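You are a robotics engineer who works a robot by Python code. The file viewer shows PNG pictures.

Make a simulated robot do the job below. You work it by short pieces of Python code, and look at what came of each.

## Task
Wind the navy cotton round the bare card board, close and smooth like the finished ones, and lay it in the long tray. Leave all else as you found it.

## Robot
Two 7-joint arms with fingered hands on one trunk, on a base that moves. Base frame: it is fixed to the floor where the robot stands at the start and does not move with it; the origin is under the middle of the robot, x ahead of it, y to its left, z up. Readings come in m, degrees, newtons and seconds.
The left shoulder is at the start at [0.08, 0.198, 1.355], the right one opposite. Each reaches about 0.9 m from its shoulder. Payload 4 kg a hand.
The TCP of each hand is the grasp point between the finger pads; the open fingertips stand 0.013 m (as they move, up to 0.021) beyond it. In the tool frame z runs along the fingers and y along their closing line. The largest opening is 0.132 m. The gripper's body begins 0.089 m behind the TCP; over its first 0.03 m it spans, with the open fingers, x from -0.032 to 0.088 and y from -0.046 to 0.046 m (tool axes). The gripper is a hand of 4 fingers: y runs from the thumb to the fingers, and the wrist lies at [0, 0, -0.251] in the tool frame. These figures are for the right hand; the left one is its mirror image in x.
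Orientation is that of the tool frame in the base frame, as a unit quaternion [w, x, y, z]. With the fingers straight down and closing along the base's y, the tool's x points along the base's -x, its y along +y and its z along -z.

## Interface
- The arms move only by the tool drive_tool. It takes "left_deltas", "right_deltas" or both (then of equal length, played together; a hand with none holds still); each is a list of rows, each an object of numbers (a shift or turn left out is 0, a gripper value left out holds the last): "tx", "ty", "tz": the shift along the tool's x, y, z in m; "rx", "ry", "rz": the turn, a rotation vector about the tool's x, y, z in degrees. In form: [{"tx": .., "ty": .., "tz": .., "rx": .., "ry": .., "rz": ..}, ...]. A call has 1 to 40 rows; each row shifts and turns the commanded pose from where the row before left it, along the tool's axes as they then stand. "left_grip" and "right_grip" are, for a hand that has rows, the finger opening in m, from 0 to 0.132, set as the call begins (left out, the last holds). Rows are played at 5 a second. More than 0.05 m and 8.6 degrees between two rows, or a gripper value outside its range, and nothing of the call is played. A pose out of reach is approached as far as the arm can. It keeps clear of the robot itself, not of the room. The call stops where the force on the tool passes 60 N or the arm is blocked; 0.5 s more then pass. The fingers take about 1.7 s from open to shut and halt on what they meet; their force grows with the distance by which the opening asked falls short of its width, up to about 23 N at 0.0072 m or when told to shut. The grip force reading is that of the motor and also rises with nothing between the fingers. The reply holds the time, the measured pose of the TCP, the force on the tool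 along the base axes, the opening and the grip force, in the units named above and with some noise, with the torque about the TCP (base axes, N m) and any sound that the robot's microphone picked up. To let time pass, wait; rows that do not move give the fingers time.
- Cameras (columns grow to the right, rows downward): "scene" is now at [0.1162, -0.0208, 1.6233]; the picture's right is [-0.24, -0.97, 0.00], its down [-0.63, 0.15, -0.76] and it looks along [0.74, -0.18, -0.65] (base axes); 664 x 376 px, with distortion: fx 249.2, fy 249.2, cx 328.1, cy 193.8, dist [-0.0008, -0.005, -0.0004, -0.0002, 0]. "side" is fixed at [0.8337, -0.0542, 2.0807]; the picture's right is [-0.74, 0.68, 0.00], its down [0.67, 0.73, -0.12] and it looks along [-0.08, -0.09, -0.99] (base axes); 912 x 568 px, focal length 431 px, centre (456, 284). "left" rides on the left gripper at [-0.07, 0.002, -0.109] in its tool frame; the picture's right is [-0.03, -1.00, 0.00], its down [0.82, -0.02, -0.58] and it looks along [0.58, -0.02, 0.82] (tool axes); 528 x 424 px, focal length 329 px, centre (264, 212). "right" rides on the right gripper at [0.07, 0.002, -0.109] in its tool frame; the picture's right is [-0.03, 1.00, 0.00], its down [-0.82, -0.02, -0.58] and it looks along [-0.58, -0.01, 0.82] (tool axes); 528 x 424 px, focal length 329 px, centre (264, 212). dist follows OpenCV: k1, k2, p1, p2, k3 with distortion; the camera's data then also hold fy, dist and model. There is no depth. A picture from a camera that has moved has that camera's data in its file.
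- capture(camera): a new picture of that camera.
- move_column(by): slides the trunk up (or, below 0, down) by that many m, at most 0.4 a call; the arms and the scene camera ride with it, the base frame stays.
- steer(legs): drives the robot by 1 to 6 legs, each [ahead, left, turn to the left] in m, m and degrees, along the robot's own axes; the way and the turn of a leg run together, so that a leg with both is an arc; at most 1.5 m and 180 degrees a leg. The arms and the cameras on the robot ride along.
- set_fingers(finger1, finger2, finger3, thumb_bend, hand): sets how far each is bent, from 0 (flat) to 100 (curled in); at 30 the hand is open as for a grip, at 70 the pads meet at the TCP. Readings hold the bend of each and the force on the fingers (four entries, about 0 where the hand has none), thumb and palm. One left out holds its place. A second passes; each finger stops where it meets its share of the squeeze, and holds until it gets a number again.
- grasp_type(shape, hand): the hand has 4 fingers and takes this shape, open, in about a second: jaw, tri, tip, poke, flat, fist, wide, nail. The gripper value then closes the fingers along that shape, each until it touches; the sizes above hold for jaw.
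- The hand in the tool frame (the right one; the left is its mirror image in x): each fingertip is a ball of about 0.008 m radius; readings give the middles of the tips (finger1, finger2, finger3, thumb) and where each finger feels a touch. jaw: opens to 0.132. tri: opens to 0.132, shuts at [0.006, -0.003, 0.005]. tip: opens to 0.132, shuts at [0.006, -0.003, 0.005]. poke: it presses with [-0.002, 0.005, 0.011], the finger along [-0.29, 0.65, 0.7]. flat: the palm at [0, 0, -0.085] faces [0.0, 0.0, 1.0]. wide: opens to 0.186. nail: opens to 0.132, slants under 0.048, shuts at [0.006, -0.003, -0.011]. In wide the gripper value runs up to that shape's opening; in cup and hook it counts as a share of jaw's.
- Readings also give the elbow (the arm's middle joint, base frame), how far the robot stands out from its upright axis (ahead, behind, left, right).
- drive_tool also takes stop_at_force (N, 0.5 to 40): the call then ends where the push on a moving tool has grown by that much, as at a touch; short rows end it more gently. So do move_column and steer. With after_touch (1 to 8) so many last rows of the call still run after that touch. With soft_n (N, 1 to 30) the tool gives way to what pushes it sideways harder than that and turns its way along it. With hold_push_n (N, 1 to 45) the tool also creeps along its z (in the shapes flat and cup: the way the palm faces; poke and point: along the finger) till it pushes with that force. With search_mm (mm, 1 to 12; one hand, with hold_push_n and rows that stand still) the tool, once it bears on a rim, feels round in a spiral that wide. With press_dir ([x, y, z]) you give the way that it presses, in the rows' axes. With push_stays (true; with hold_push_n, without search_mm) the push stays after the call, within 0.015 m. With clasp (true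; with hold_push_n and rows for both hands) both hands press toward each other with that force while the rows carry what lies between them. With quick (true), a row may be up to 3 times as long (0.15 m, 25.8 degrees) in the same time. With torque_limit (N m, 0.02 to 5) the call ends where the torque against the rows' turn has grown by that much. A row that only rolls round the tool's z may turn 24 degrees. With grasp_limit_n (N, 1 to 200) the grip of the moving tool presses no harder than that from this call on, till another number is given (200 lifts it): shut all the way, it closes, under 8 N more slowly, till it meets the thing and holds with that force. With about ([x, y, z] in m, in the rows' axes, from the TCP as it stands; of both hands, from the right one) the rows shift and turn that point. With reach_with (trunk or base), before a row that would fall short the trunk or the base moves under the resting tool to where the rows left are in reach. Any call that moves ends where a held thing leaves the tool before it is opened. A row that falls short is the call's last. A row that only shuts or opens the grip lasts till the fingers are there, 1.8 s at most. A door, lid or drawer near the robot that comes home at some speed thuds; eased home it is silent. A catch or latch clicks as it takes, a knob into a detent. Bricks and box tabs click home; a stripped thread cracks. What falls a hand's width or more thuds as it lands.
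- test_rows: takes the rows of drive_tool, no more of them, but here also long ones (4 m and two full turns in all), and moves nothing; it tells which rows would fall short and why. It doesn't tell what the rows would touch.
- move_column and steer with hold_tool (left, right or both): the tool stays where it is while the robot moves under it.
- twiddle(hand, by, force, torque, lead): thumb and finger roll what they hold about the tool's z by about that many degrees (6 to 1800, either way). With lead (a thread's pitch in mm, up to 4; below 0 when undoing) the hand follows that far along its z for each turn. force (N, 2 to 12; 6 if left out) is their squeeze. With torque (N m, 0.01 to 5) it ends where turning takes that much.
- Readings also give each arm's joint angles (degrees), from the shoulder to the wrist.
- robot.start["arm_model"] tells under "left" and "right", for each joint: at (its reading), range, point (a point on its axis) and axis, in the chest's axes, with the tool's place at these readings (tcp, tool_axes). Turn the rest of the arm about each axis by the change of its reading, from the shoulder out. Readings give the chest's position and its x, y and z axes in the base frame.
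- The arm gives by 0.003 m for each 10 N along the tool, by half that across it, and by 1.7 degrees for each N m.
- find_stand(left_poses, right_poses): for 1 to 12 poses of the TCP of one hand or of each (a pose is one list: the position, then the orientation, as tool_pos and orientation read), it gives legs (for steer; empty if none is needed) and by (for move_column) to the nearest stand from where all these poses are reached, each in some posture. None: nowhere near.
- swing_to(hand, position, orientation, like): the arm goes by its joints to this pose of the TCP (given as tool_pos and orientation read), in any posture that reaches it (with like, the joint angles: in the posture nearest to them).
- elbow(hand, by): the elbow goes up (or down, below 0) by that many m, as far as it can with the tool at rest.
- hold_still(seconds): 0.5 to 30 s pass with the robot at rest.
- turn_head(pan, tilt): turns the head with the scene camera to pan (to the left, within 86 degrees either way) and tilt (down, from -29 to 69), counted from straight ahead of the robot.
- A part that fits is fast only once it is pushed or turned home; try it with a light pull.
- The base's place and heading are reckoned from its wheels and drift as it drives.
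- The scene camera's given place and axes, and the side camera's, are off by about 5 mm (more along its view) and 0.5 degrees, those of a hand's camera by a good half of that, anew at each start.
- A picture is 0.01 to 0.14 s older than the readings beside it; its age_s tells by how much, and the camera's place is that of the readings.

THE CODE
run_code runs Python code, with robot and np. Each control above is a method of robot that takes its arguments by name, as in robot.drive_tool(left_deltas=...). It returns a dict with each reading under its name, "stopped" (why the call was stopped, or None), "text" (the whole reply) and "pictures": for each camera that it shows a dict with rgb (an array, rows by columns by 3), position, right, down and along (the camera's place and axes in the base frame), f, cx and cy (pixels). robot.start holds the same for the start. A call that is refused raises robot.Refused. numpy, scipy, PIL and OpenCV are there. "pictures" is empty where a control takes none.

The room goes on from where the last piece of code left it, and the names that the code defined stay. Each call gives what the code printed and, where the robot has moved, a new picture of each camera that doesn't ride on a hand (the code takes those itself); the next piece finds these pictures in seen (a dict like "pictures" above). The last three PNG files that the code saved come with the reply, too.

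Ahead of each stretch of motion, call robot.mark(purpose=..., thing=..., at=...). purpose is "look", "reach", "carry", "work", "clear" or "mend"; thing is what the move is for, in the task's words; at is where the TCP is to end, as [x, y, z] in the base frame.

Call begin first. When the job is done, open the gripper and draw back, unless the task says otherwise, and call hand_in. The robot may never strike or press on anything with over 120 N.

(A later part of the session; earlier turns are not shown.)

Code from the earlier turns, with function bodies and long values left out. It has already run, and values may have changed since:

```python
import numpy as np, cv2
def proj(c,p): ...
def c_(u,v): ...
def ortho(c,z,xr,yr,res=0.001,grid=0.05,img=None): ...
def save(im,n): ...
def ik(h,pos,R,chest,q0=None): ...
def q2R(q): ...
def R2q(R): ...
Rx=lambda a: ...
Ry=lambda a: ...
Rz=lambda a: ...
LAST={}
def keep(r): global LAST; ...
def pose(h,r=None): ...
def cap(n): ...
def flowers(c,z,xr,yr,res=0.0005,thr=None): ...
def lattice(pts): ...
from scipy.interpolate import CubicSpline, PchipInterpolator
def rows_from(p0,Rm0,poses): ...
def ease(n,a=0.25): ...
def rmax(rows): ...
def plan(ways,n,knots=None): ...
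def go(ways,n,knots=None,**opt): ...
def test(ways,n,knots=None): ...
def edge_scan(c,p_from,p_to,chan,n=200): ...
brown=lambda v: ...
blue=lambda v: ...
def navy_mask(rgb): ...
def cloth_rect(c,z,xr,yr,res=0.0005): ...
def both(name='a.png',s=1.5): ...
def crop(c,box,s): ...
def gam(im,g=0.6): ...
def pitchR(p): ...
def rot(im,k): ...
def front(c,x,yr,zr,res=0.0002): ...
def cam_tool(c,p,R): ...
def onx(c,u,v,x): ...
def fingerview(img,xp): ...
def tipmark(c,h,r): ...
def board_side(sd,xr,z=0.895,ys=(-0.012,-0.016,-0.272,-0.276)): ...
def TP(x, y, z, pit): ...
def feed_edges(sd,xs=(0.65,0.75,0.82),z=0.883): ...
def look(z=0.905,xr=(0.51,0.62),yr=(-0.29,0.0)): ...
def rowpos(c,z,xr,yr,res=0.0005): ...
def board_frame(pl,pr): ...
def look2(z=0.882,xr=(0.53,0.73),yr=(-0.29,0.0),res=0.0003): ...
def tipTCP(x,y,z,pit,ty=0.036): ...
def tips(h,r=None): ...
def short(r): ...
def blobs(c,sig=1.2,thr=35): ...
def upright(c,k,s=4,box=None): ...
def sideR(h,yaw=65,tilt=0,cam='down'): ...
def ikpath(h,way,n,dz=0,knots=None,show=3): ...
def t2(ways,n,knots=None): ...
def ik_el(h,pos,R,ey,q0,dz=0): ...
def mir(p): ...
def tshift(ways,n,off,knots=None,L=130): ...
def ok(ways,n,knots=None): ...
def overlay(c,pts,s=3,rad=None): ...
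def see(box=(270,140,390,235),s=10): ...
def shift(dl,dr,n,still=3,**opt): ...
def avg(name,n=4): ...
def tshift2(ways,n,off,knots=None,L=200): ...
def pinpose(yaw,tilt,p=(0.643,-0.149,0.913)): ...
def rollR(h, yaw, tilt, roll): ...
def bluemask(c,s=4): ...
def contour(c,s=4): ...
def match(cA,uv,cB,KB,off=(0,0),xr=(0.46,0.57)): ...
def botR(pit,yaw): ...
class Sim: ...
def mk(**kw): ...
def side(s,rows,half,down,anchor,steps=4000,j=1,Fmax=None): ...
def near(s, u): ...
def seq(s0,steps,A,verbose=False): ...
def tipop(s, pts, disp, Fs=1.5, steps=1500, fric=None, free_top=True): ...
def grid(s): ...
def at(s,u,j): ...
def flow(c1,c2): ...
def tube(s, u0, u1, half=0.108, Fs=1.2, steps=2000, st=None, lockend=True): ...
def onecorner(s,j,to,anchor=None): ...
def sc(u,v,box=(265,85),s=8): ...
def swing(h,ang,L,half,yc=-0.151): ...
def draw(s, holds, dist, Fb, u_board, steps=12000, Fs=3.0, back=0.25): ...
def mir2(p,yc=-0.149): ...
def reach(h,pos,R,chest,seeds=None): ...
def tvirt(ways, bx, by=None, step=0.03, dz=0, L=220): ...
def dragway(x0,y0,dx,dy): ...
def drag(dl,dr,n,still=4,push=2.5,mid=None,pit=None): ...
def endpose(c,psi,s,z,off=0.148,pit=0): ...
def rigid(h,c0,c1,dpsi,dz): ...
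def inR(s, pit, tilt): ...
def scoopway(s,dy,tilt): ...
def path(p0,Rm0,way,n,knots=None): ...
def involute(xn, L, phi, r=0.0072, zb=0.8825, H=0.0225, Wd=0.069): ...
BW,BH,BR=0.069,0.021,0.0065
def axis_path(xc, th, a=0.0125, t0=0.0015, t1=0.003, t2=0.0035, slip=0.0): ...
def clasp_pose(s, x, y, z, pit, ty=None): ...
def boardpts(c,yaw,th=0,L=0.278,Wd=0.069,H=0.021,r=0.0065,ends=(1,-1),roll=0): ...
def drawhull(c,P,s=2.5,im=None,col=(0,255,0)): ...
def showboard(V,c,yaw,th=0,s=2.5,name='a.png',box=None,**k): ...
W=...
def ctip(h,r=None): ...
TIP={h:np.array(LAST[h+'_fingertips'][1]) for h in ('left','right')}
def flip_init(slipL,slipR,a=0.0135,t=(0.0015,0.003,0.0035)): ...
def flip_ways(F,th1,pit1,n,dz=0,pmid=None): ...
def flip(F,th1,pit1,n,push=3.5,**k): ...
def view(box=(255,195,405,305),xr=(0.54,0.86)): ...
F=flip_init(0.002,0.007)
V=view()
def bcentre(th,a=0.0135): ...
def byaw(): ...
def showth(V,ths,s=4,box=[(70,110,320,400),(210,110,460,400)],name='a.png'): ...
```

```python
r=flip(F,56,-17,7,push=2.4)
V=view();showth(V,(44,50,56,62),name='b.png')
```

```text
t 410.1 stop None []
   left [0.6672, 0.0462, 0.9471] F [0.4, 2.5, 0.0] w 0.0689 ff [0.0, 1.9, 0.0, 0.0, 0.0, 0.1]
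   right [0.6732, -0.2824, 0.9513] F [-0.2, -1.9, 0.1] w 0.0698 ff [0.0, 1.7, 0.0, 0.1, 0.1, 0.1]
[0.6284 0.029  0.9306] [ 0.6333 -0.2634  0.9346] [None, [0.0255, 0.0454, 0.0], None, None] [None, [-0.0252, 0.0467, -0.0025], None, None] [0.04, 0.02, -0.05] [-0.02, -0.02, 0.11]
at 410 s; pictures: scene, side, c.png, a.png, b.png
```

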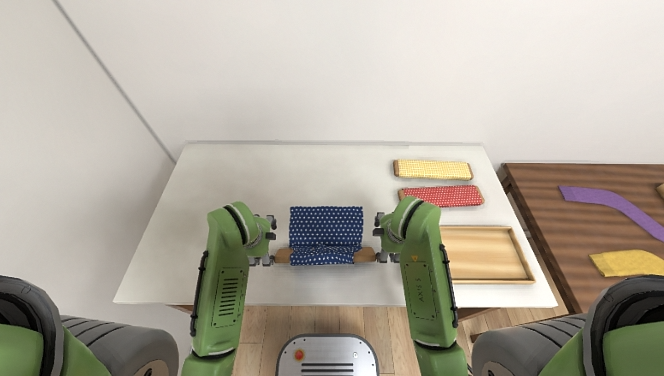

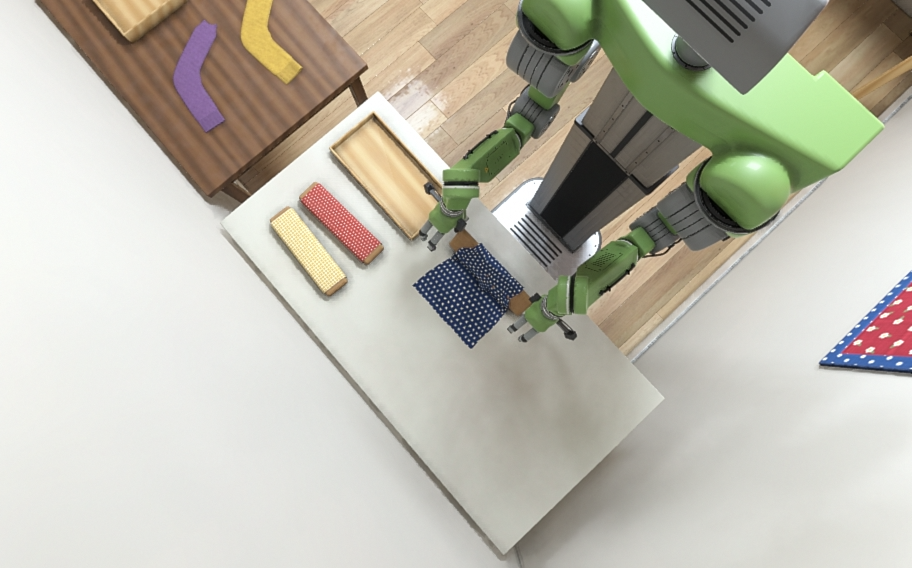

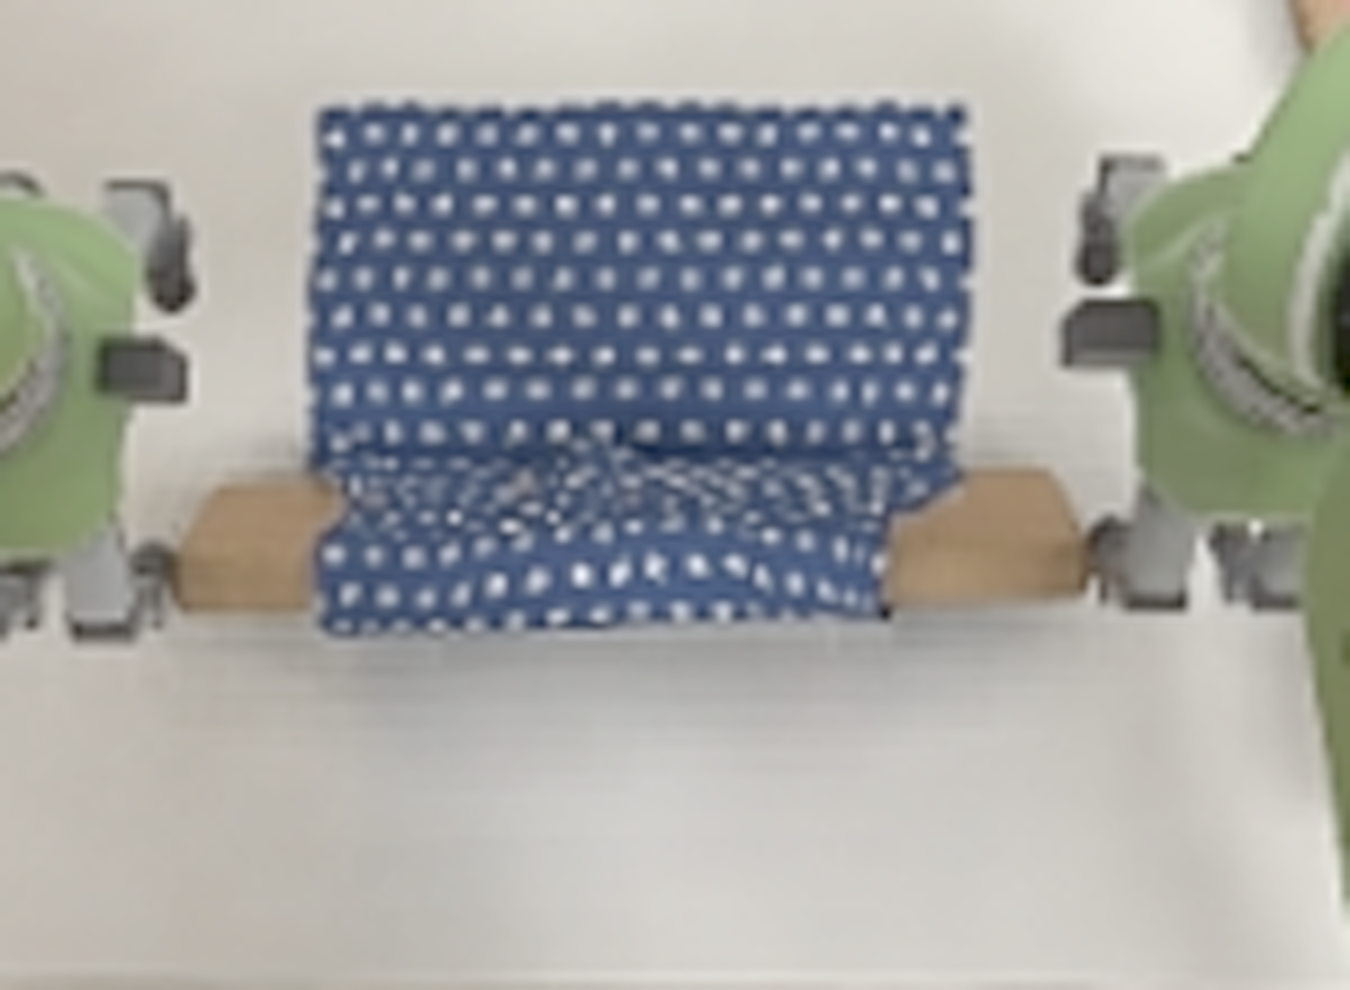

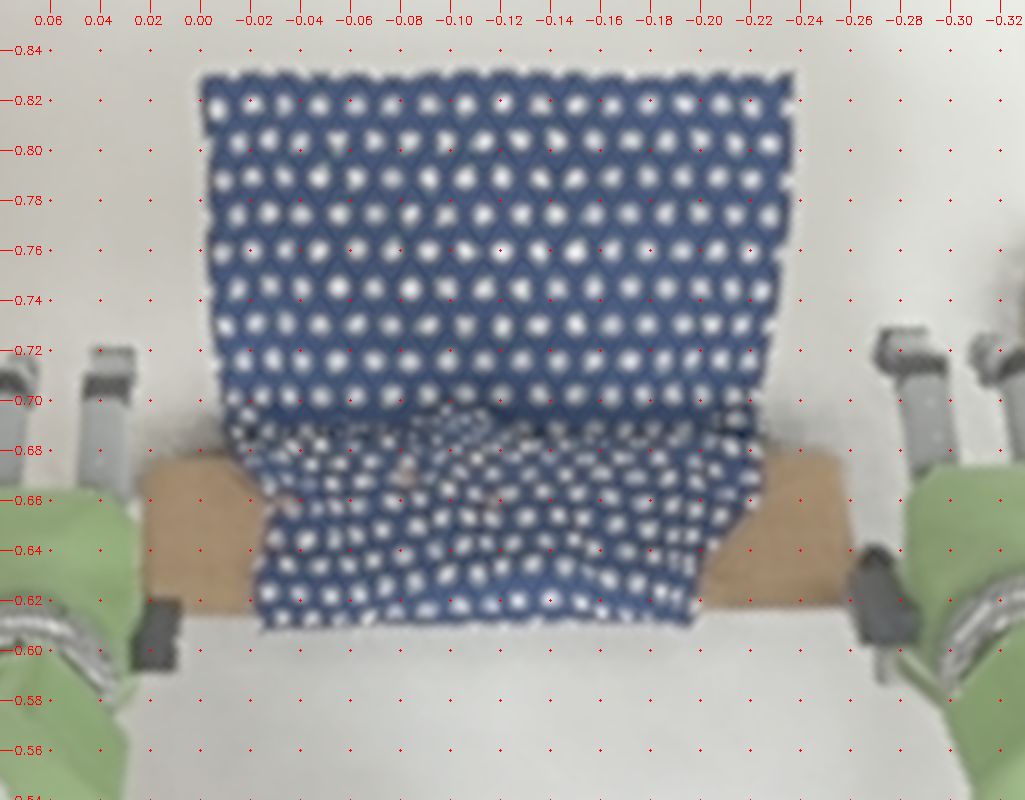

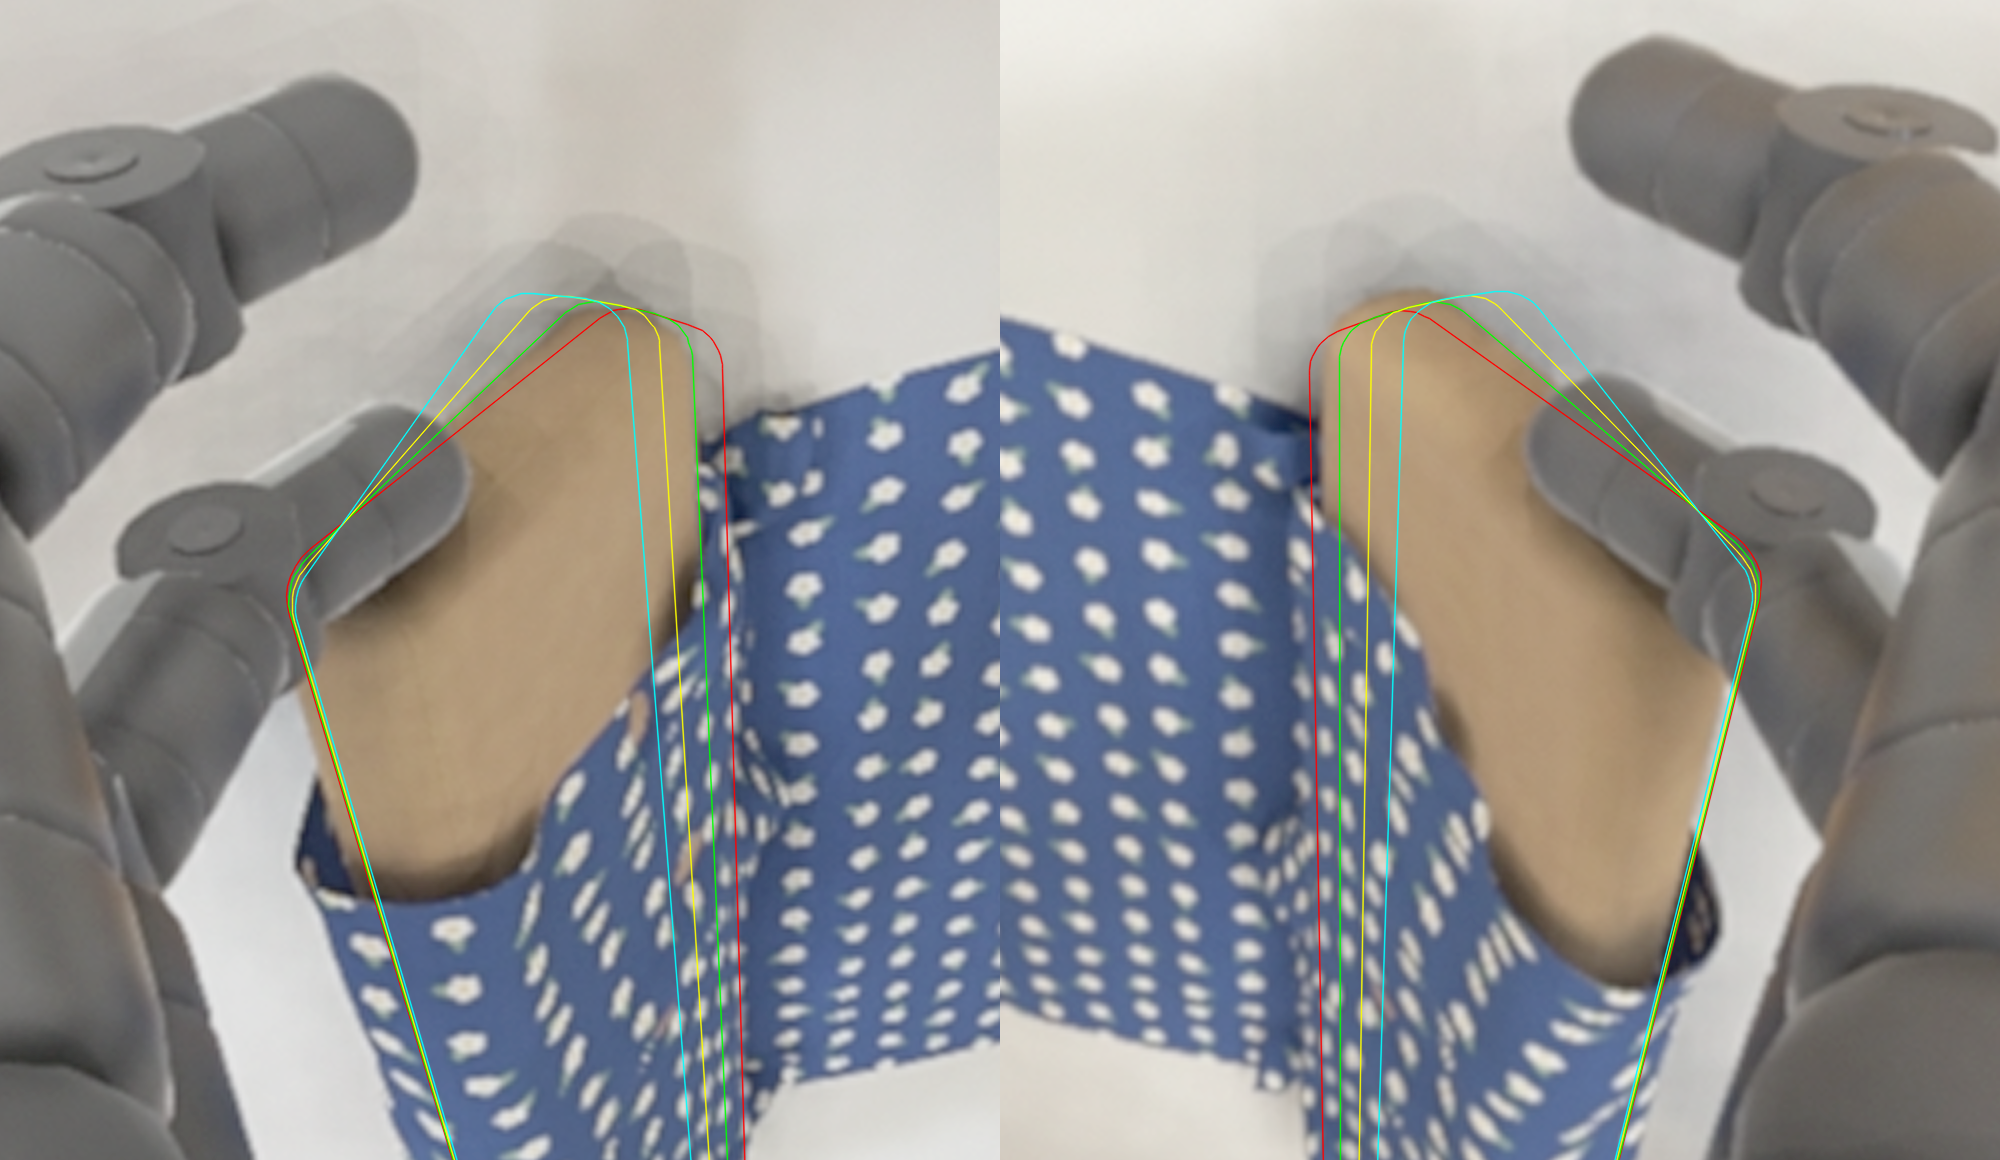

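```python
def roll_ways(th0,th1,pit1,n,a=0.0135,t=(0.0045,0.0045,0.004),dx=(0,0),dz=(0,0),dy=0,pmid=None):
    kw={}
    for k,h in enumerate(('left','right')):
        p0,R0=pose(h);pit0=np.degrees(np.arctan2(-R0[0,2],-R0[2,2]));t0=p0+R0@TIP[h];ps=[]
        A=lambda th:axis_path(0,th,a,*t)
        for u in ease(n):
            th=min(th0+(th1-th0)*u,th1) if th1>th0 else th0
            pit=pit0+(pit1-pit0)*u if pmid is None else float(PchipInterpolator([th0]+[m[0] for m in pmid]+[th1],[pit0]+[m[1] for m in pmid]+[pit1])(th))
            d=A(th)-A(th0);R=Ry(pit-pit0)@R0
            ps.append((t0+[d[0]+dx[k]*u,dy*u,d[1]+dz[k]*u]-R@TIP[h],R))
        kw[h+'_deltas']=rows_from(p0,R0,ps)
    return kw
def roll(th0,th1,pit1,n,push=2.8,**k):
    kw=roll_ways(th0,th1,pit1,n,**k);t=robot.test_rows(**kw)['text']
    if 'every row is in reach' not in t: print([l[:260] for l in t.split('\n') if 'fingertips' not in l]);return None
    r=keep(robot.drive_tool(**kw,clasp=True,hold_push_n=push));short(r)
    print(np.round(ctip('left'),4),np.round(ctip('right'),4),r['left_touch'],r['right_touch'],r['left_wrist_torque'],r['right_wrist_torque']);return r
r=roll(49,96,30,14,dx=(-0.001,-0.004),dz=(0.0005,-0.0015))
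V=view();showth(V,(84,90,96,102),name='b.png')
```

```text
t 413.8 stop None []
   left [0.7107, 0.0482, 0.9239] F [0.5, 2.3, -0.5] w 0.0695 ff [0.0, 2.4, 0.1, 0.0, 0.0, 0.1]
   right [0.713, -0.2831, 0.9239] F [-0.1, -2.7, -0.3] w 0.0703 ff [0.1, 2.4, 0.0, 0.0, 0.1, 0.0]
[0.6699 0.0305 0.9408] [ 0.6726 -0.2645  0.9402] [None, [0.0254, 0.0457, -0.0002], None, None] [None, [-0.0249, 0.0454, 0.0002], None, None] [-0.07, 0.0, -0.08] [0.05, -0.01, 0.11]
at 414 s; pictures: scene, side, c.png, a.png, b.png
```

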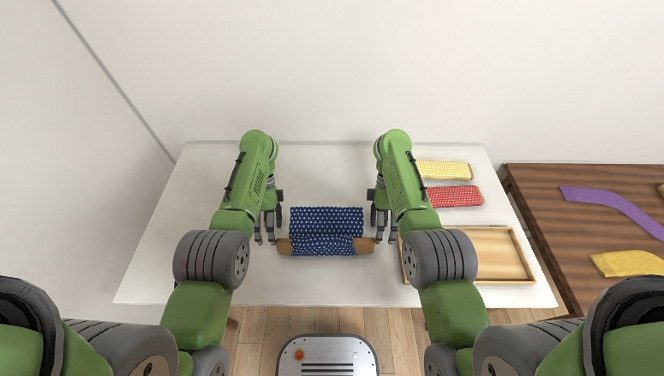

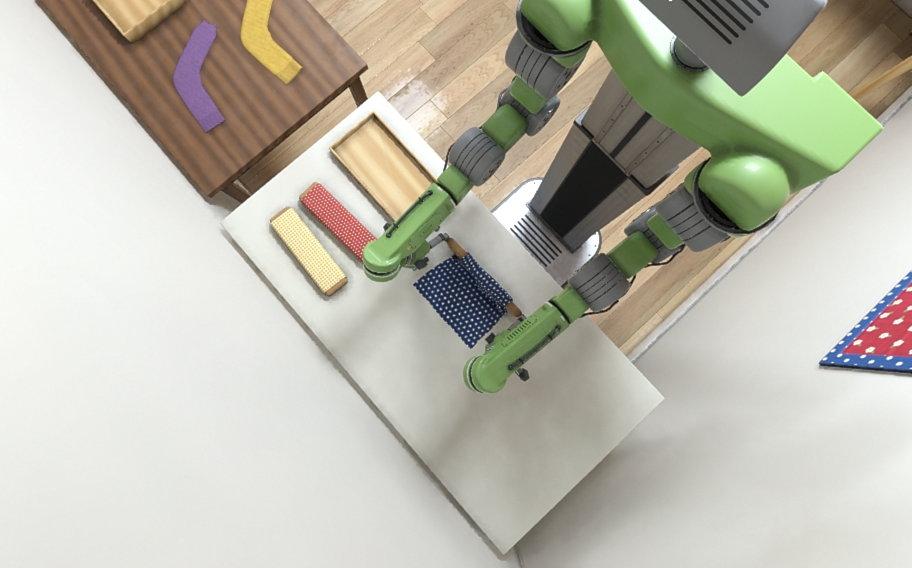

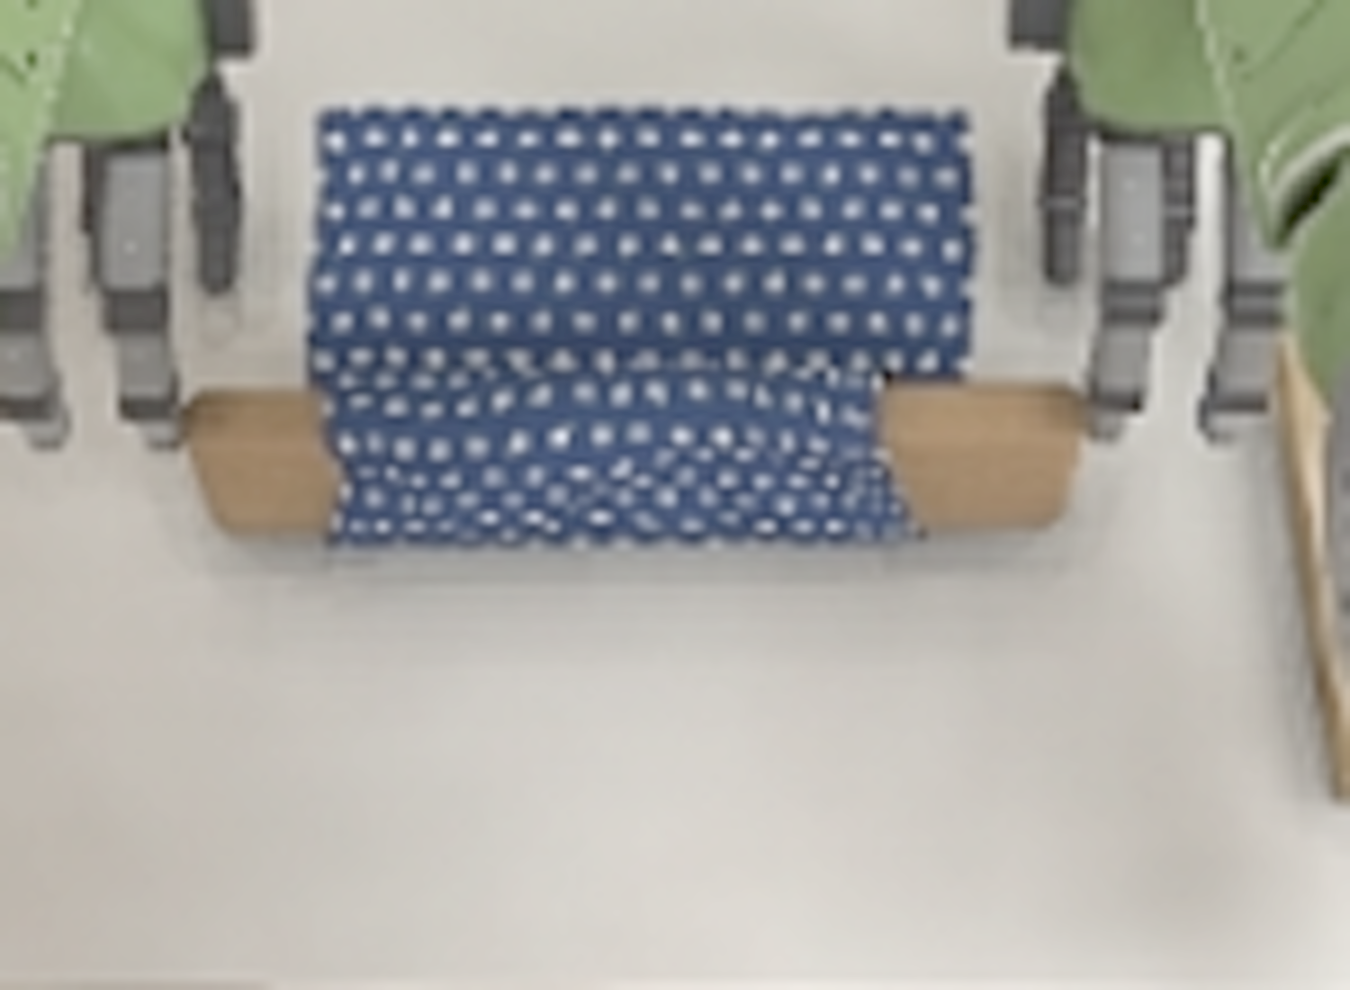

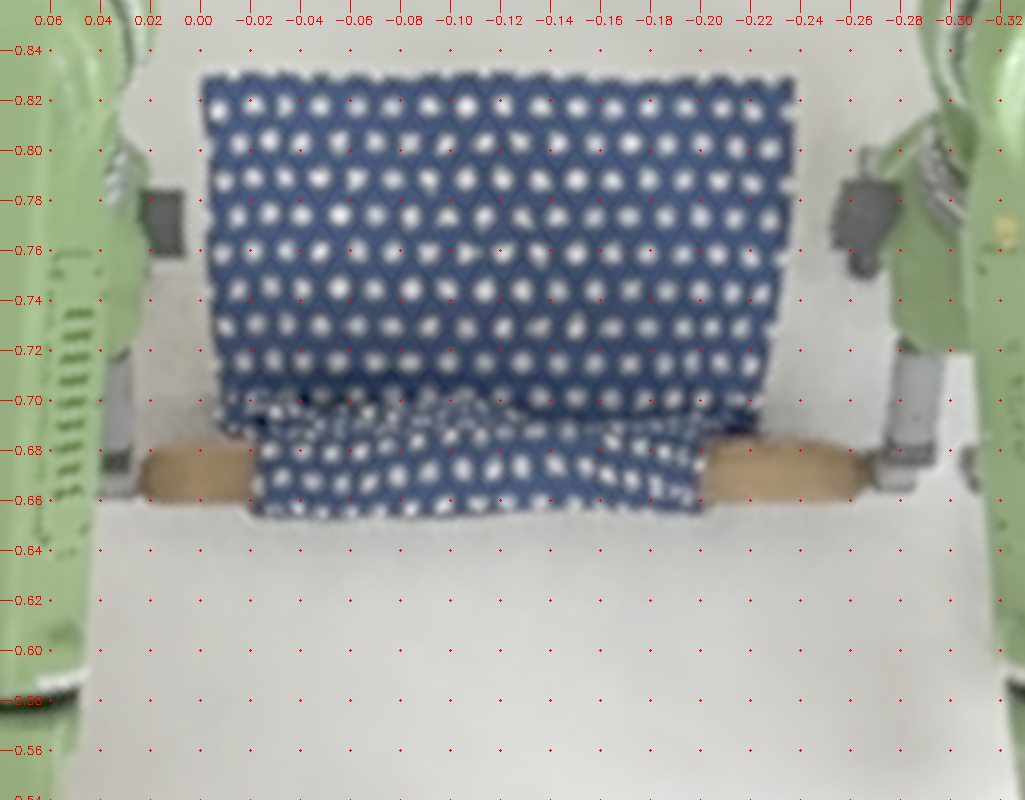

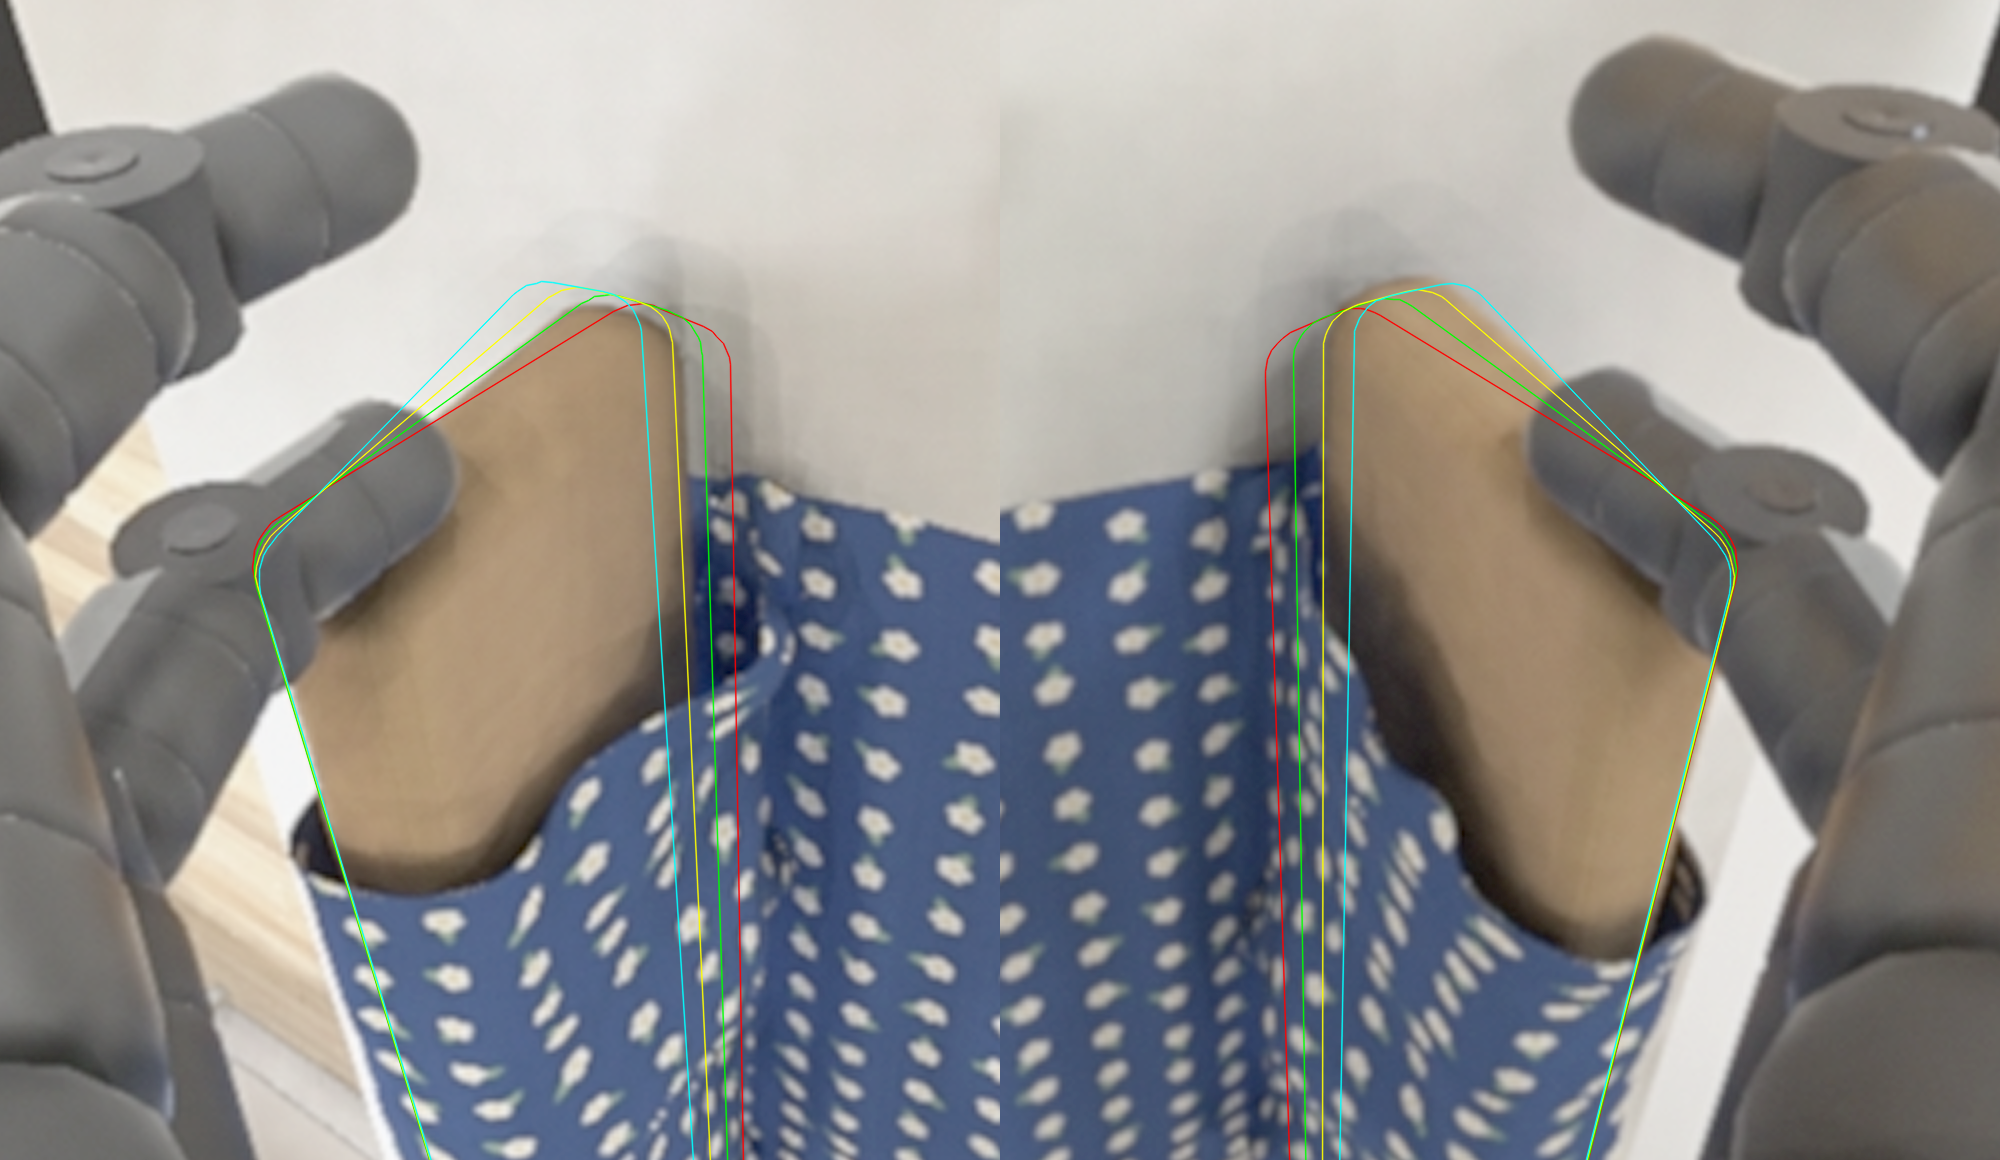

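```python
TIP0={h:TIP[h].copy() for h in TIP}
for h in TIP: TIP[h]=np.array([TIP0[h][0],0.0447,0.002])
r=roll(95,132,18,11,push=2.3,a=0.0105,dz=(-0.0015,-0.0015),pmid=[(110,28)],dx=(0,-0.001))
V=view();showth(V,(120,126,132,138),name='b.png',box=[(70,80,320,400),(210,80,460,400)])
```

```text
t 417.2 stop None []
   left [0.7513, 0.0474, 0.92] F [-0.6, 3.1, 0.8] w 0.0695 ff [0.1, 2.6, 0.0, 0.0, 0.0, 0.0]
   right [0.7522, -0.2834, 0.9209] F [-0.3, -2.6, 1.4] w 0.0702 ff [0.0, 3.2, 0.0, 0.0, 0.0, 0.0]
[0.7079 0.0298 0.9281] [ 0.7099 -0.2651  0.9296] [None, [0.026, 0.0537, -0.0141], None, None] [None, [-0.0252, 0.0537, -0.013], None, None] [-0.1, 0.05, -0.1] [0.08, 0.06, 0.1]
at 419 s; pictures: scene, side, c.png, a.png, b.png
```

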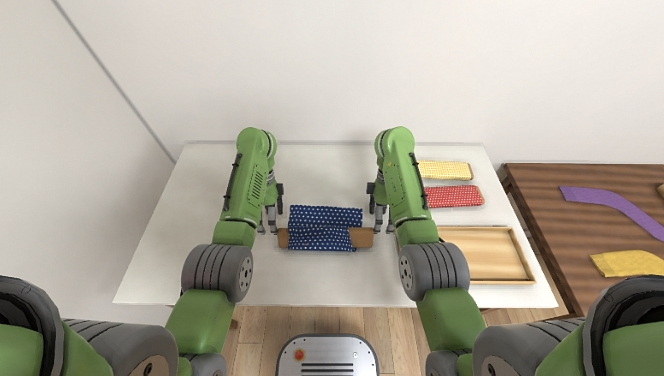

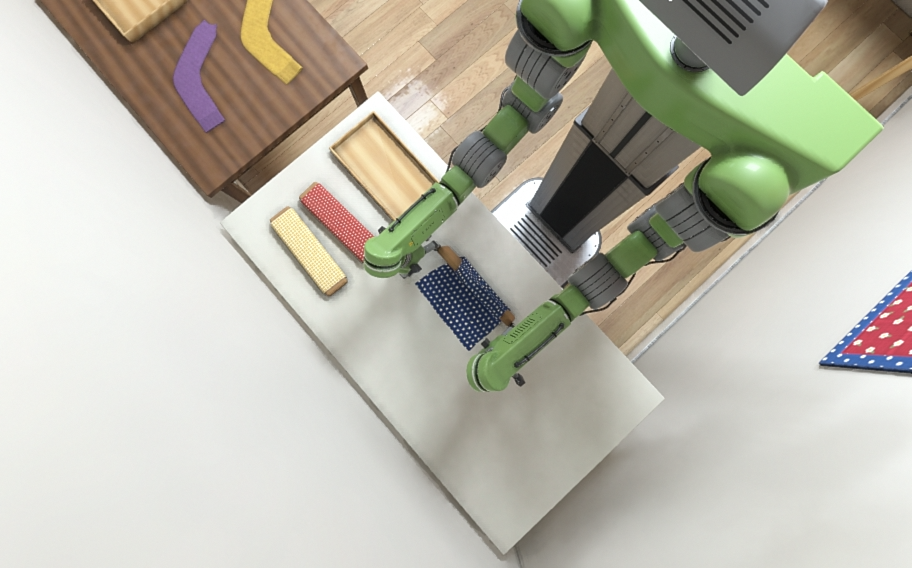

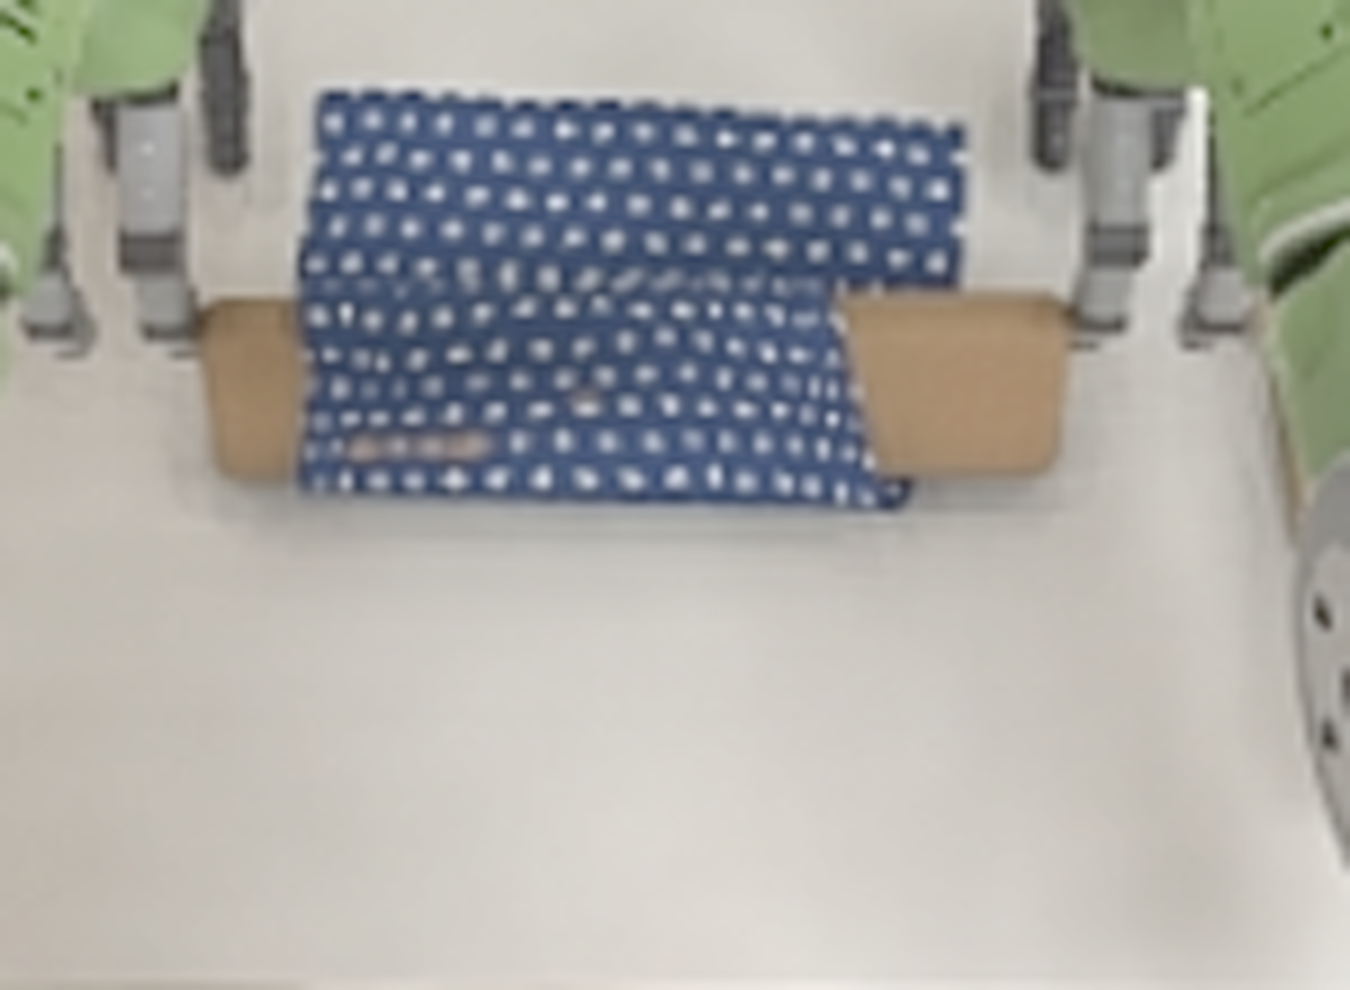

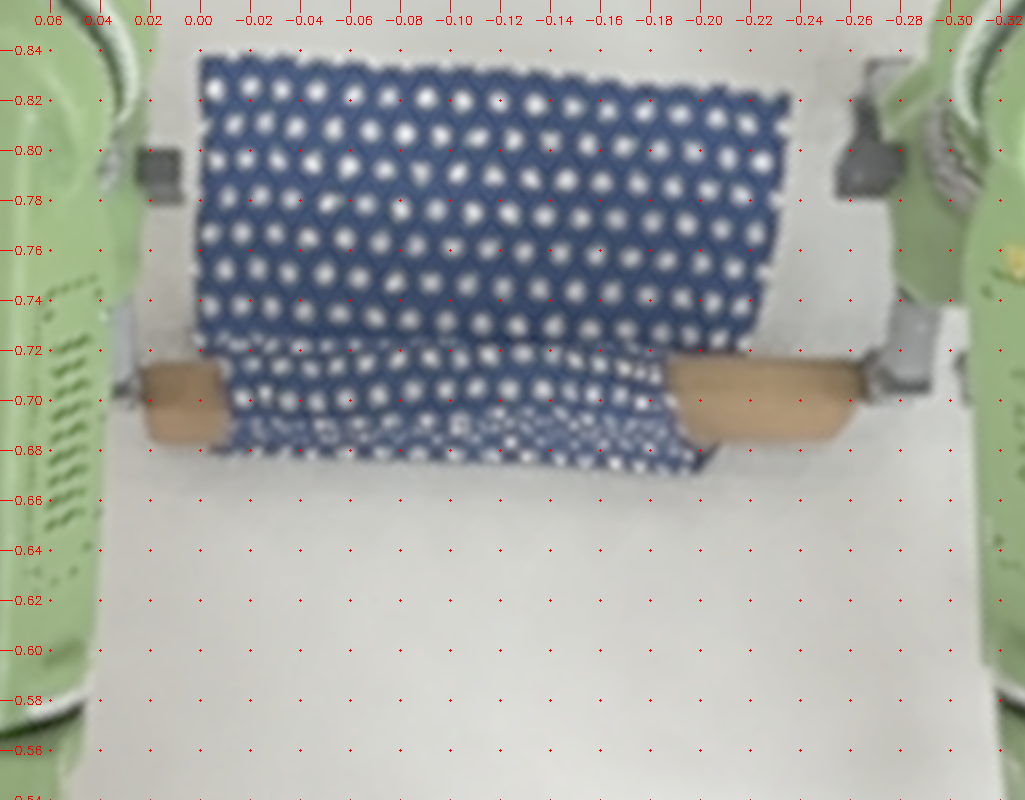

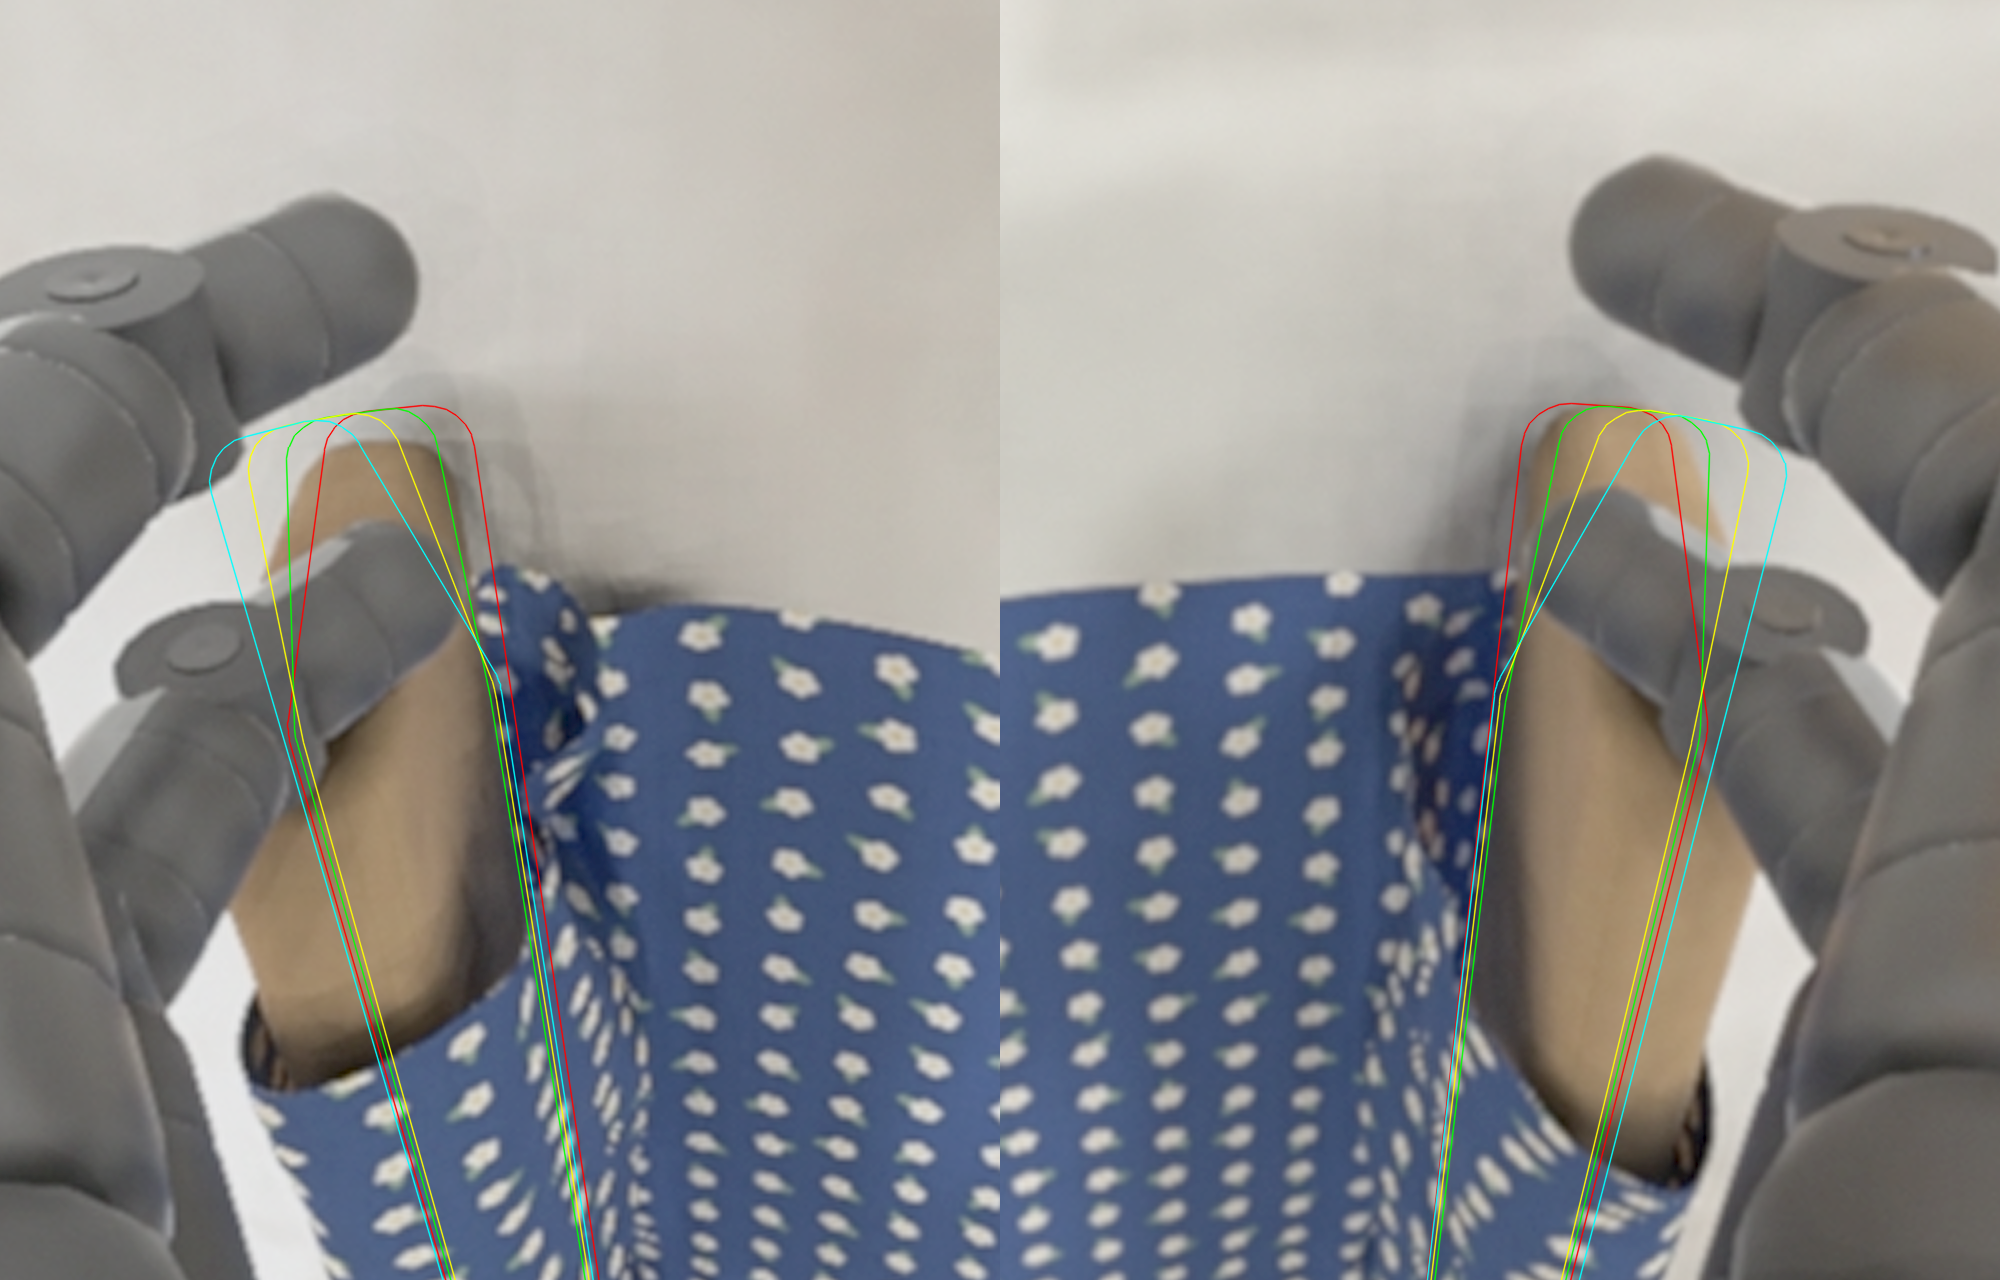

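```python
def showpose(V,cands,s=3,box=[(60,60,330,424),(200,60,470,424)],name='a.png',sbox=(255,205,405,275)):
    cols=[(255,0,0),(0,255,0),(255,255,0),(0,255,255)];ims=[]
    for q,b in zip('lr',box):
        im=None
        for (c,yaw,th),col in zip(cands,cols): im=drawhull(V[q],boardpts(c,yaw,th),s,im,col)
        ims.append(im[int(b[1]*s):int(b[3]*s),int(b[0]*s):int(b[2]*s)])
    save(np.hstack(ims),name)
    S=dict(V['s']);S['cx']=S['cx']-1.7;S['cy']=S['cy']-2.8;im=None
    for (c,yaw,th),col in zip(cands,cols): im=drawhull(S,boardpts(c,yaw,th),10,im,col)
    im=im[sbox[1]*10:sbox[3]*10,sbox[0]*10:sbox[2]*10]
    D=None
    for (c,yaw,th),col in zip(cands,cols): D=drawhull(V['d'],boardpts(np.array(c)+[0.007,0,0],yaw,th),8,D,col)
    u,v=proj(V['d'],np.array([cands[0][0]]))[0].astype(int)
    D=D[(v-55)*8:(v+55)*8,(u-60)*8:(u+60)*8]
    save(im,'c.png');save(D,'b.png')
showpose(V,[((0.6958,-0.1175,0.9167),0.4,110),((0.695,-0.1175,0.9155),0.4,116)])
```

```text
at 419 s; pictures: a.png, c.png, b.png
```

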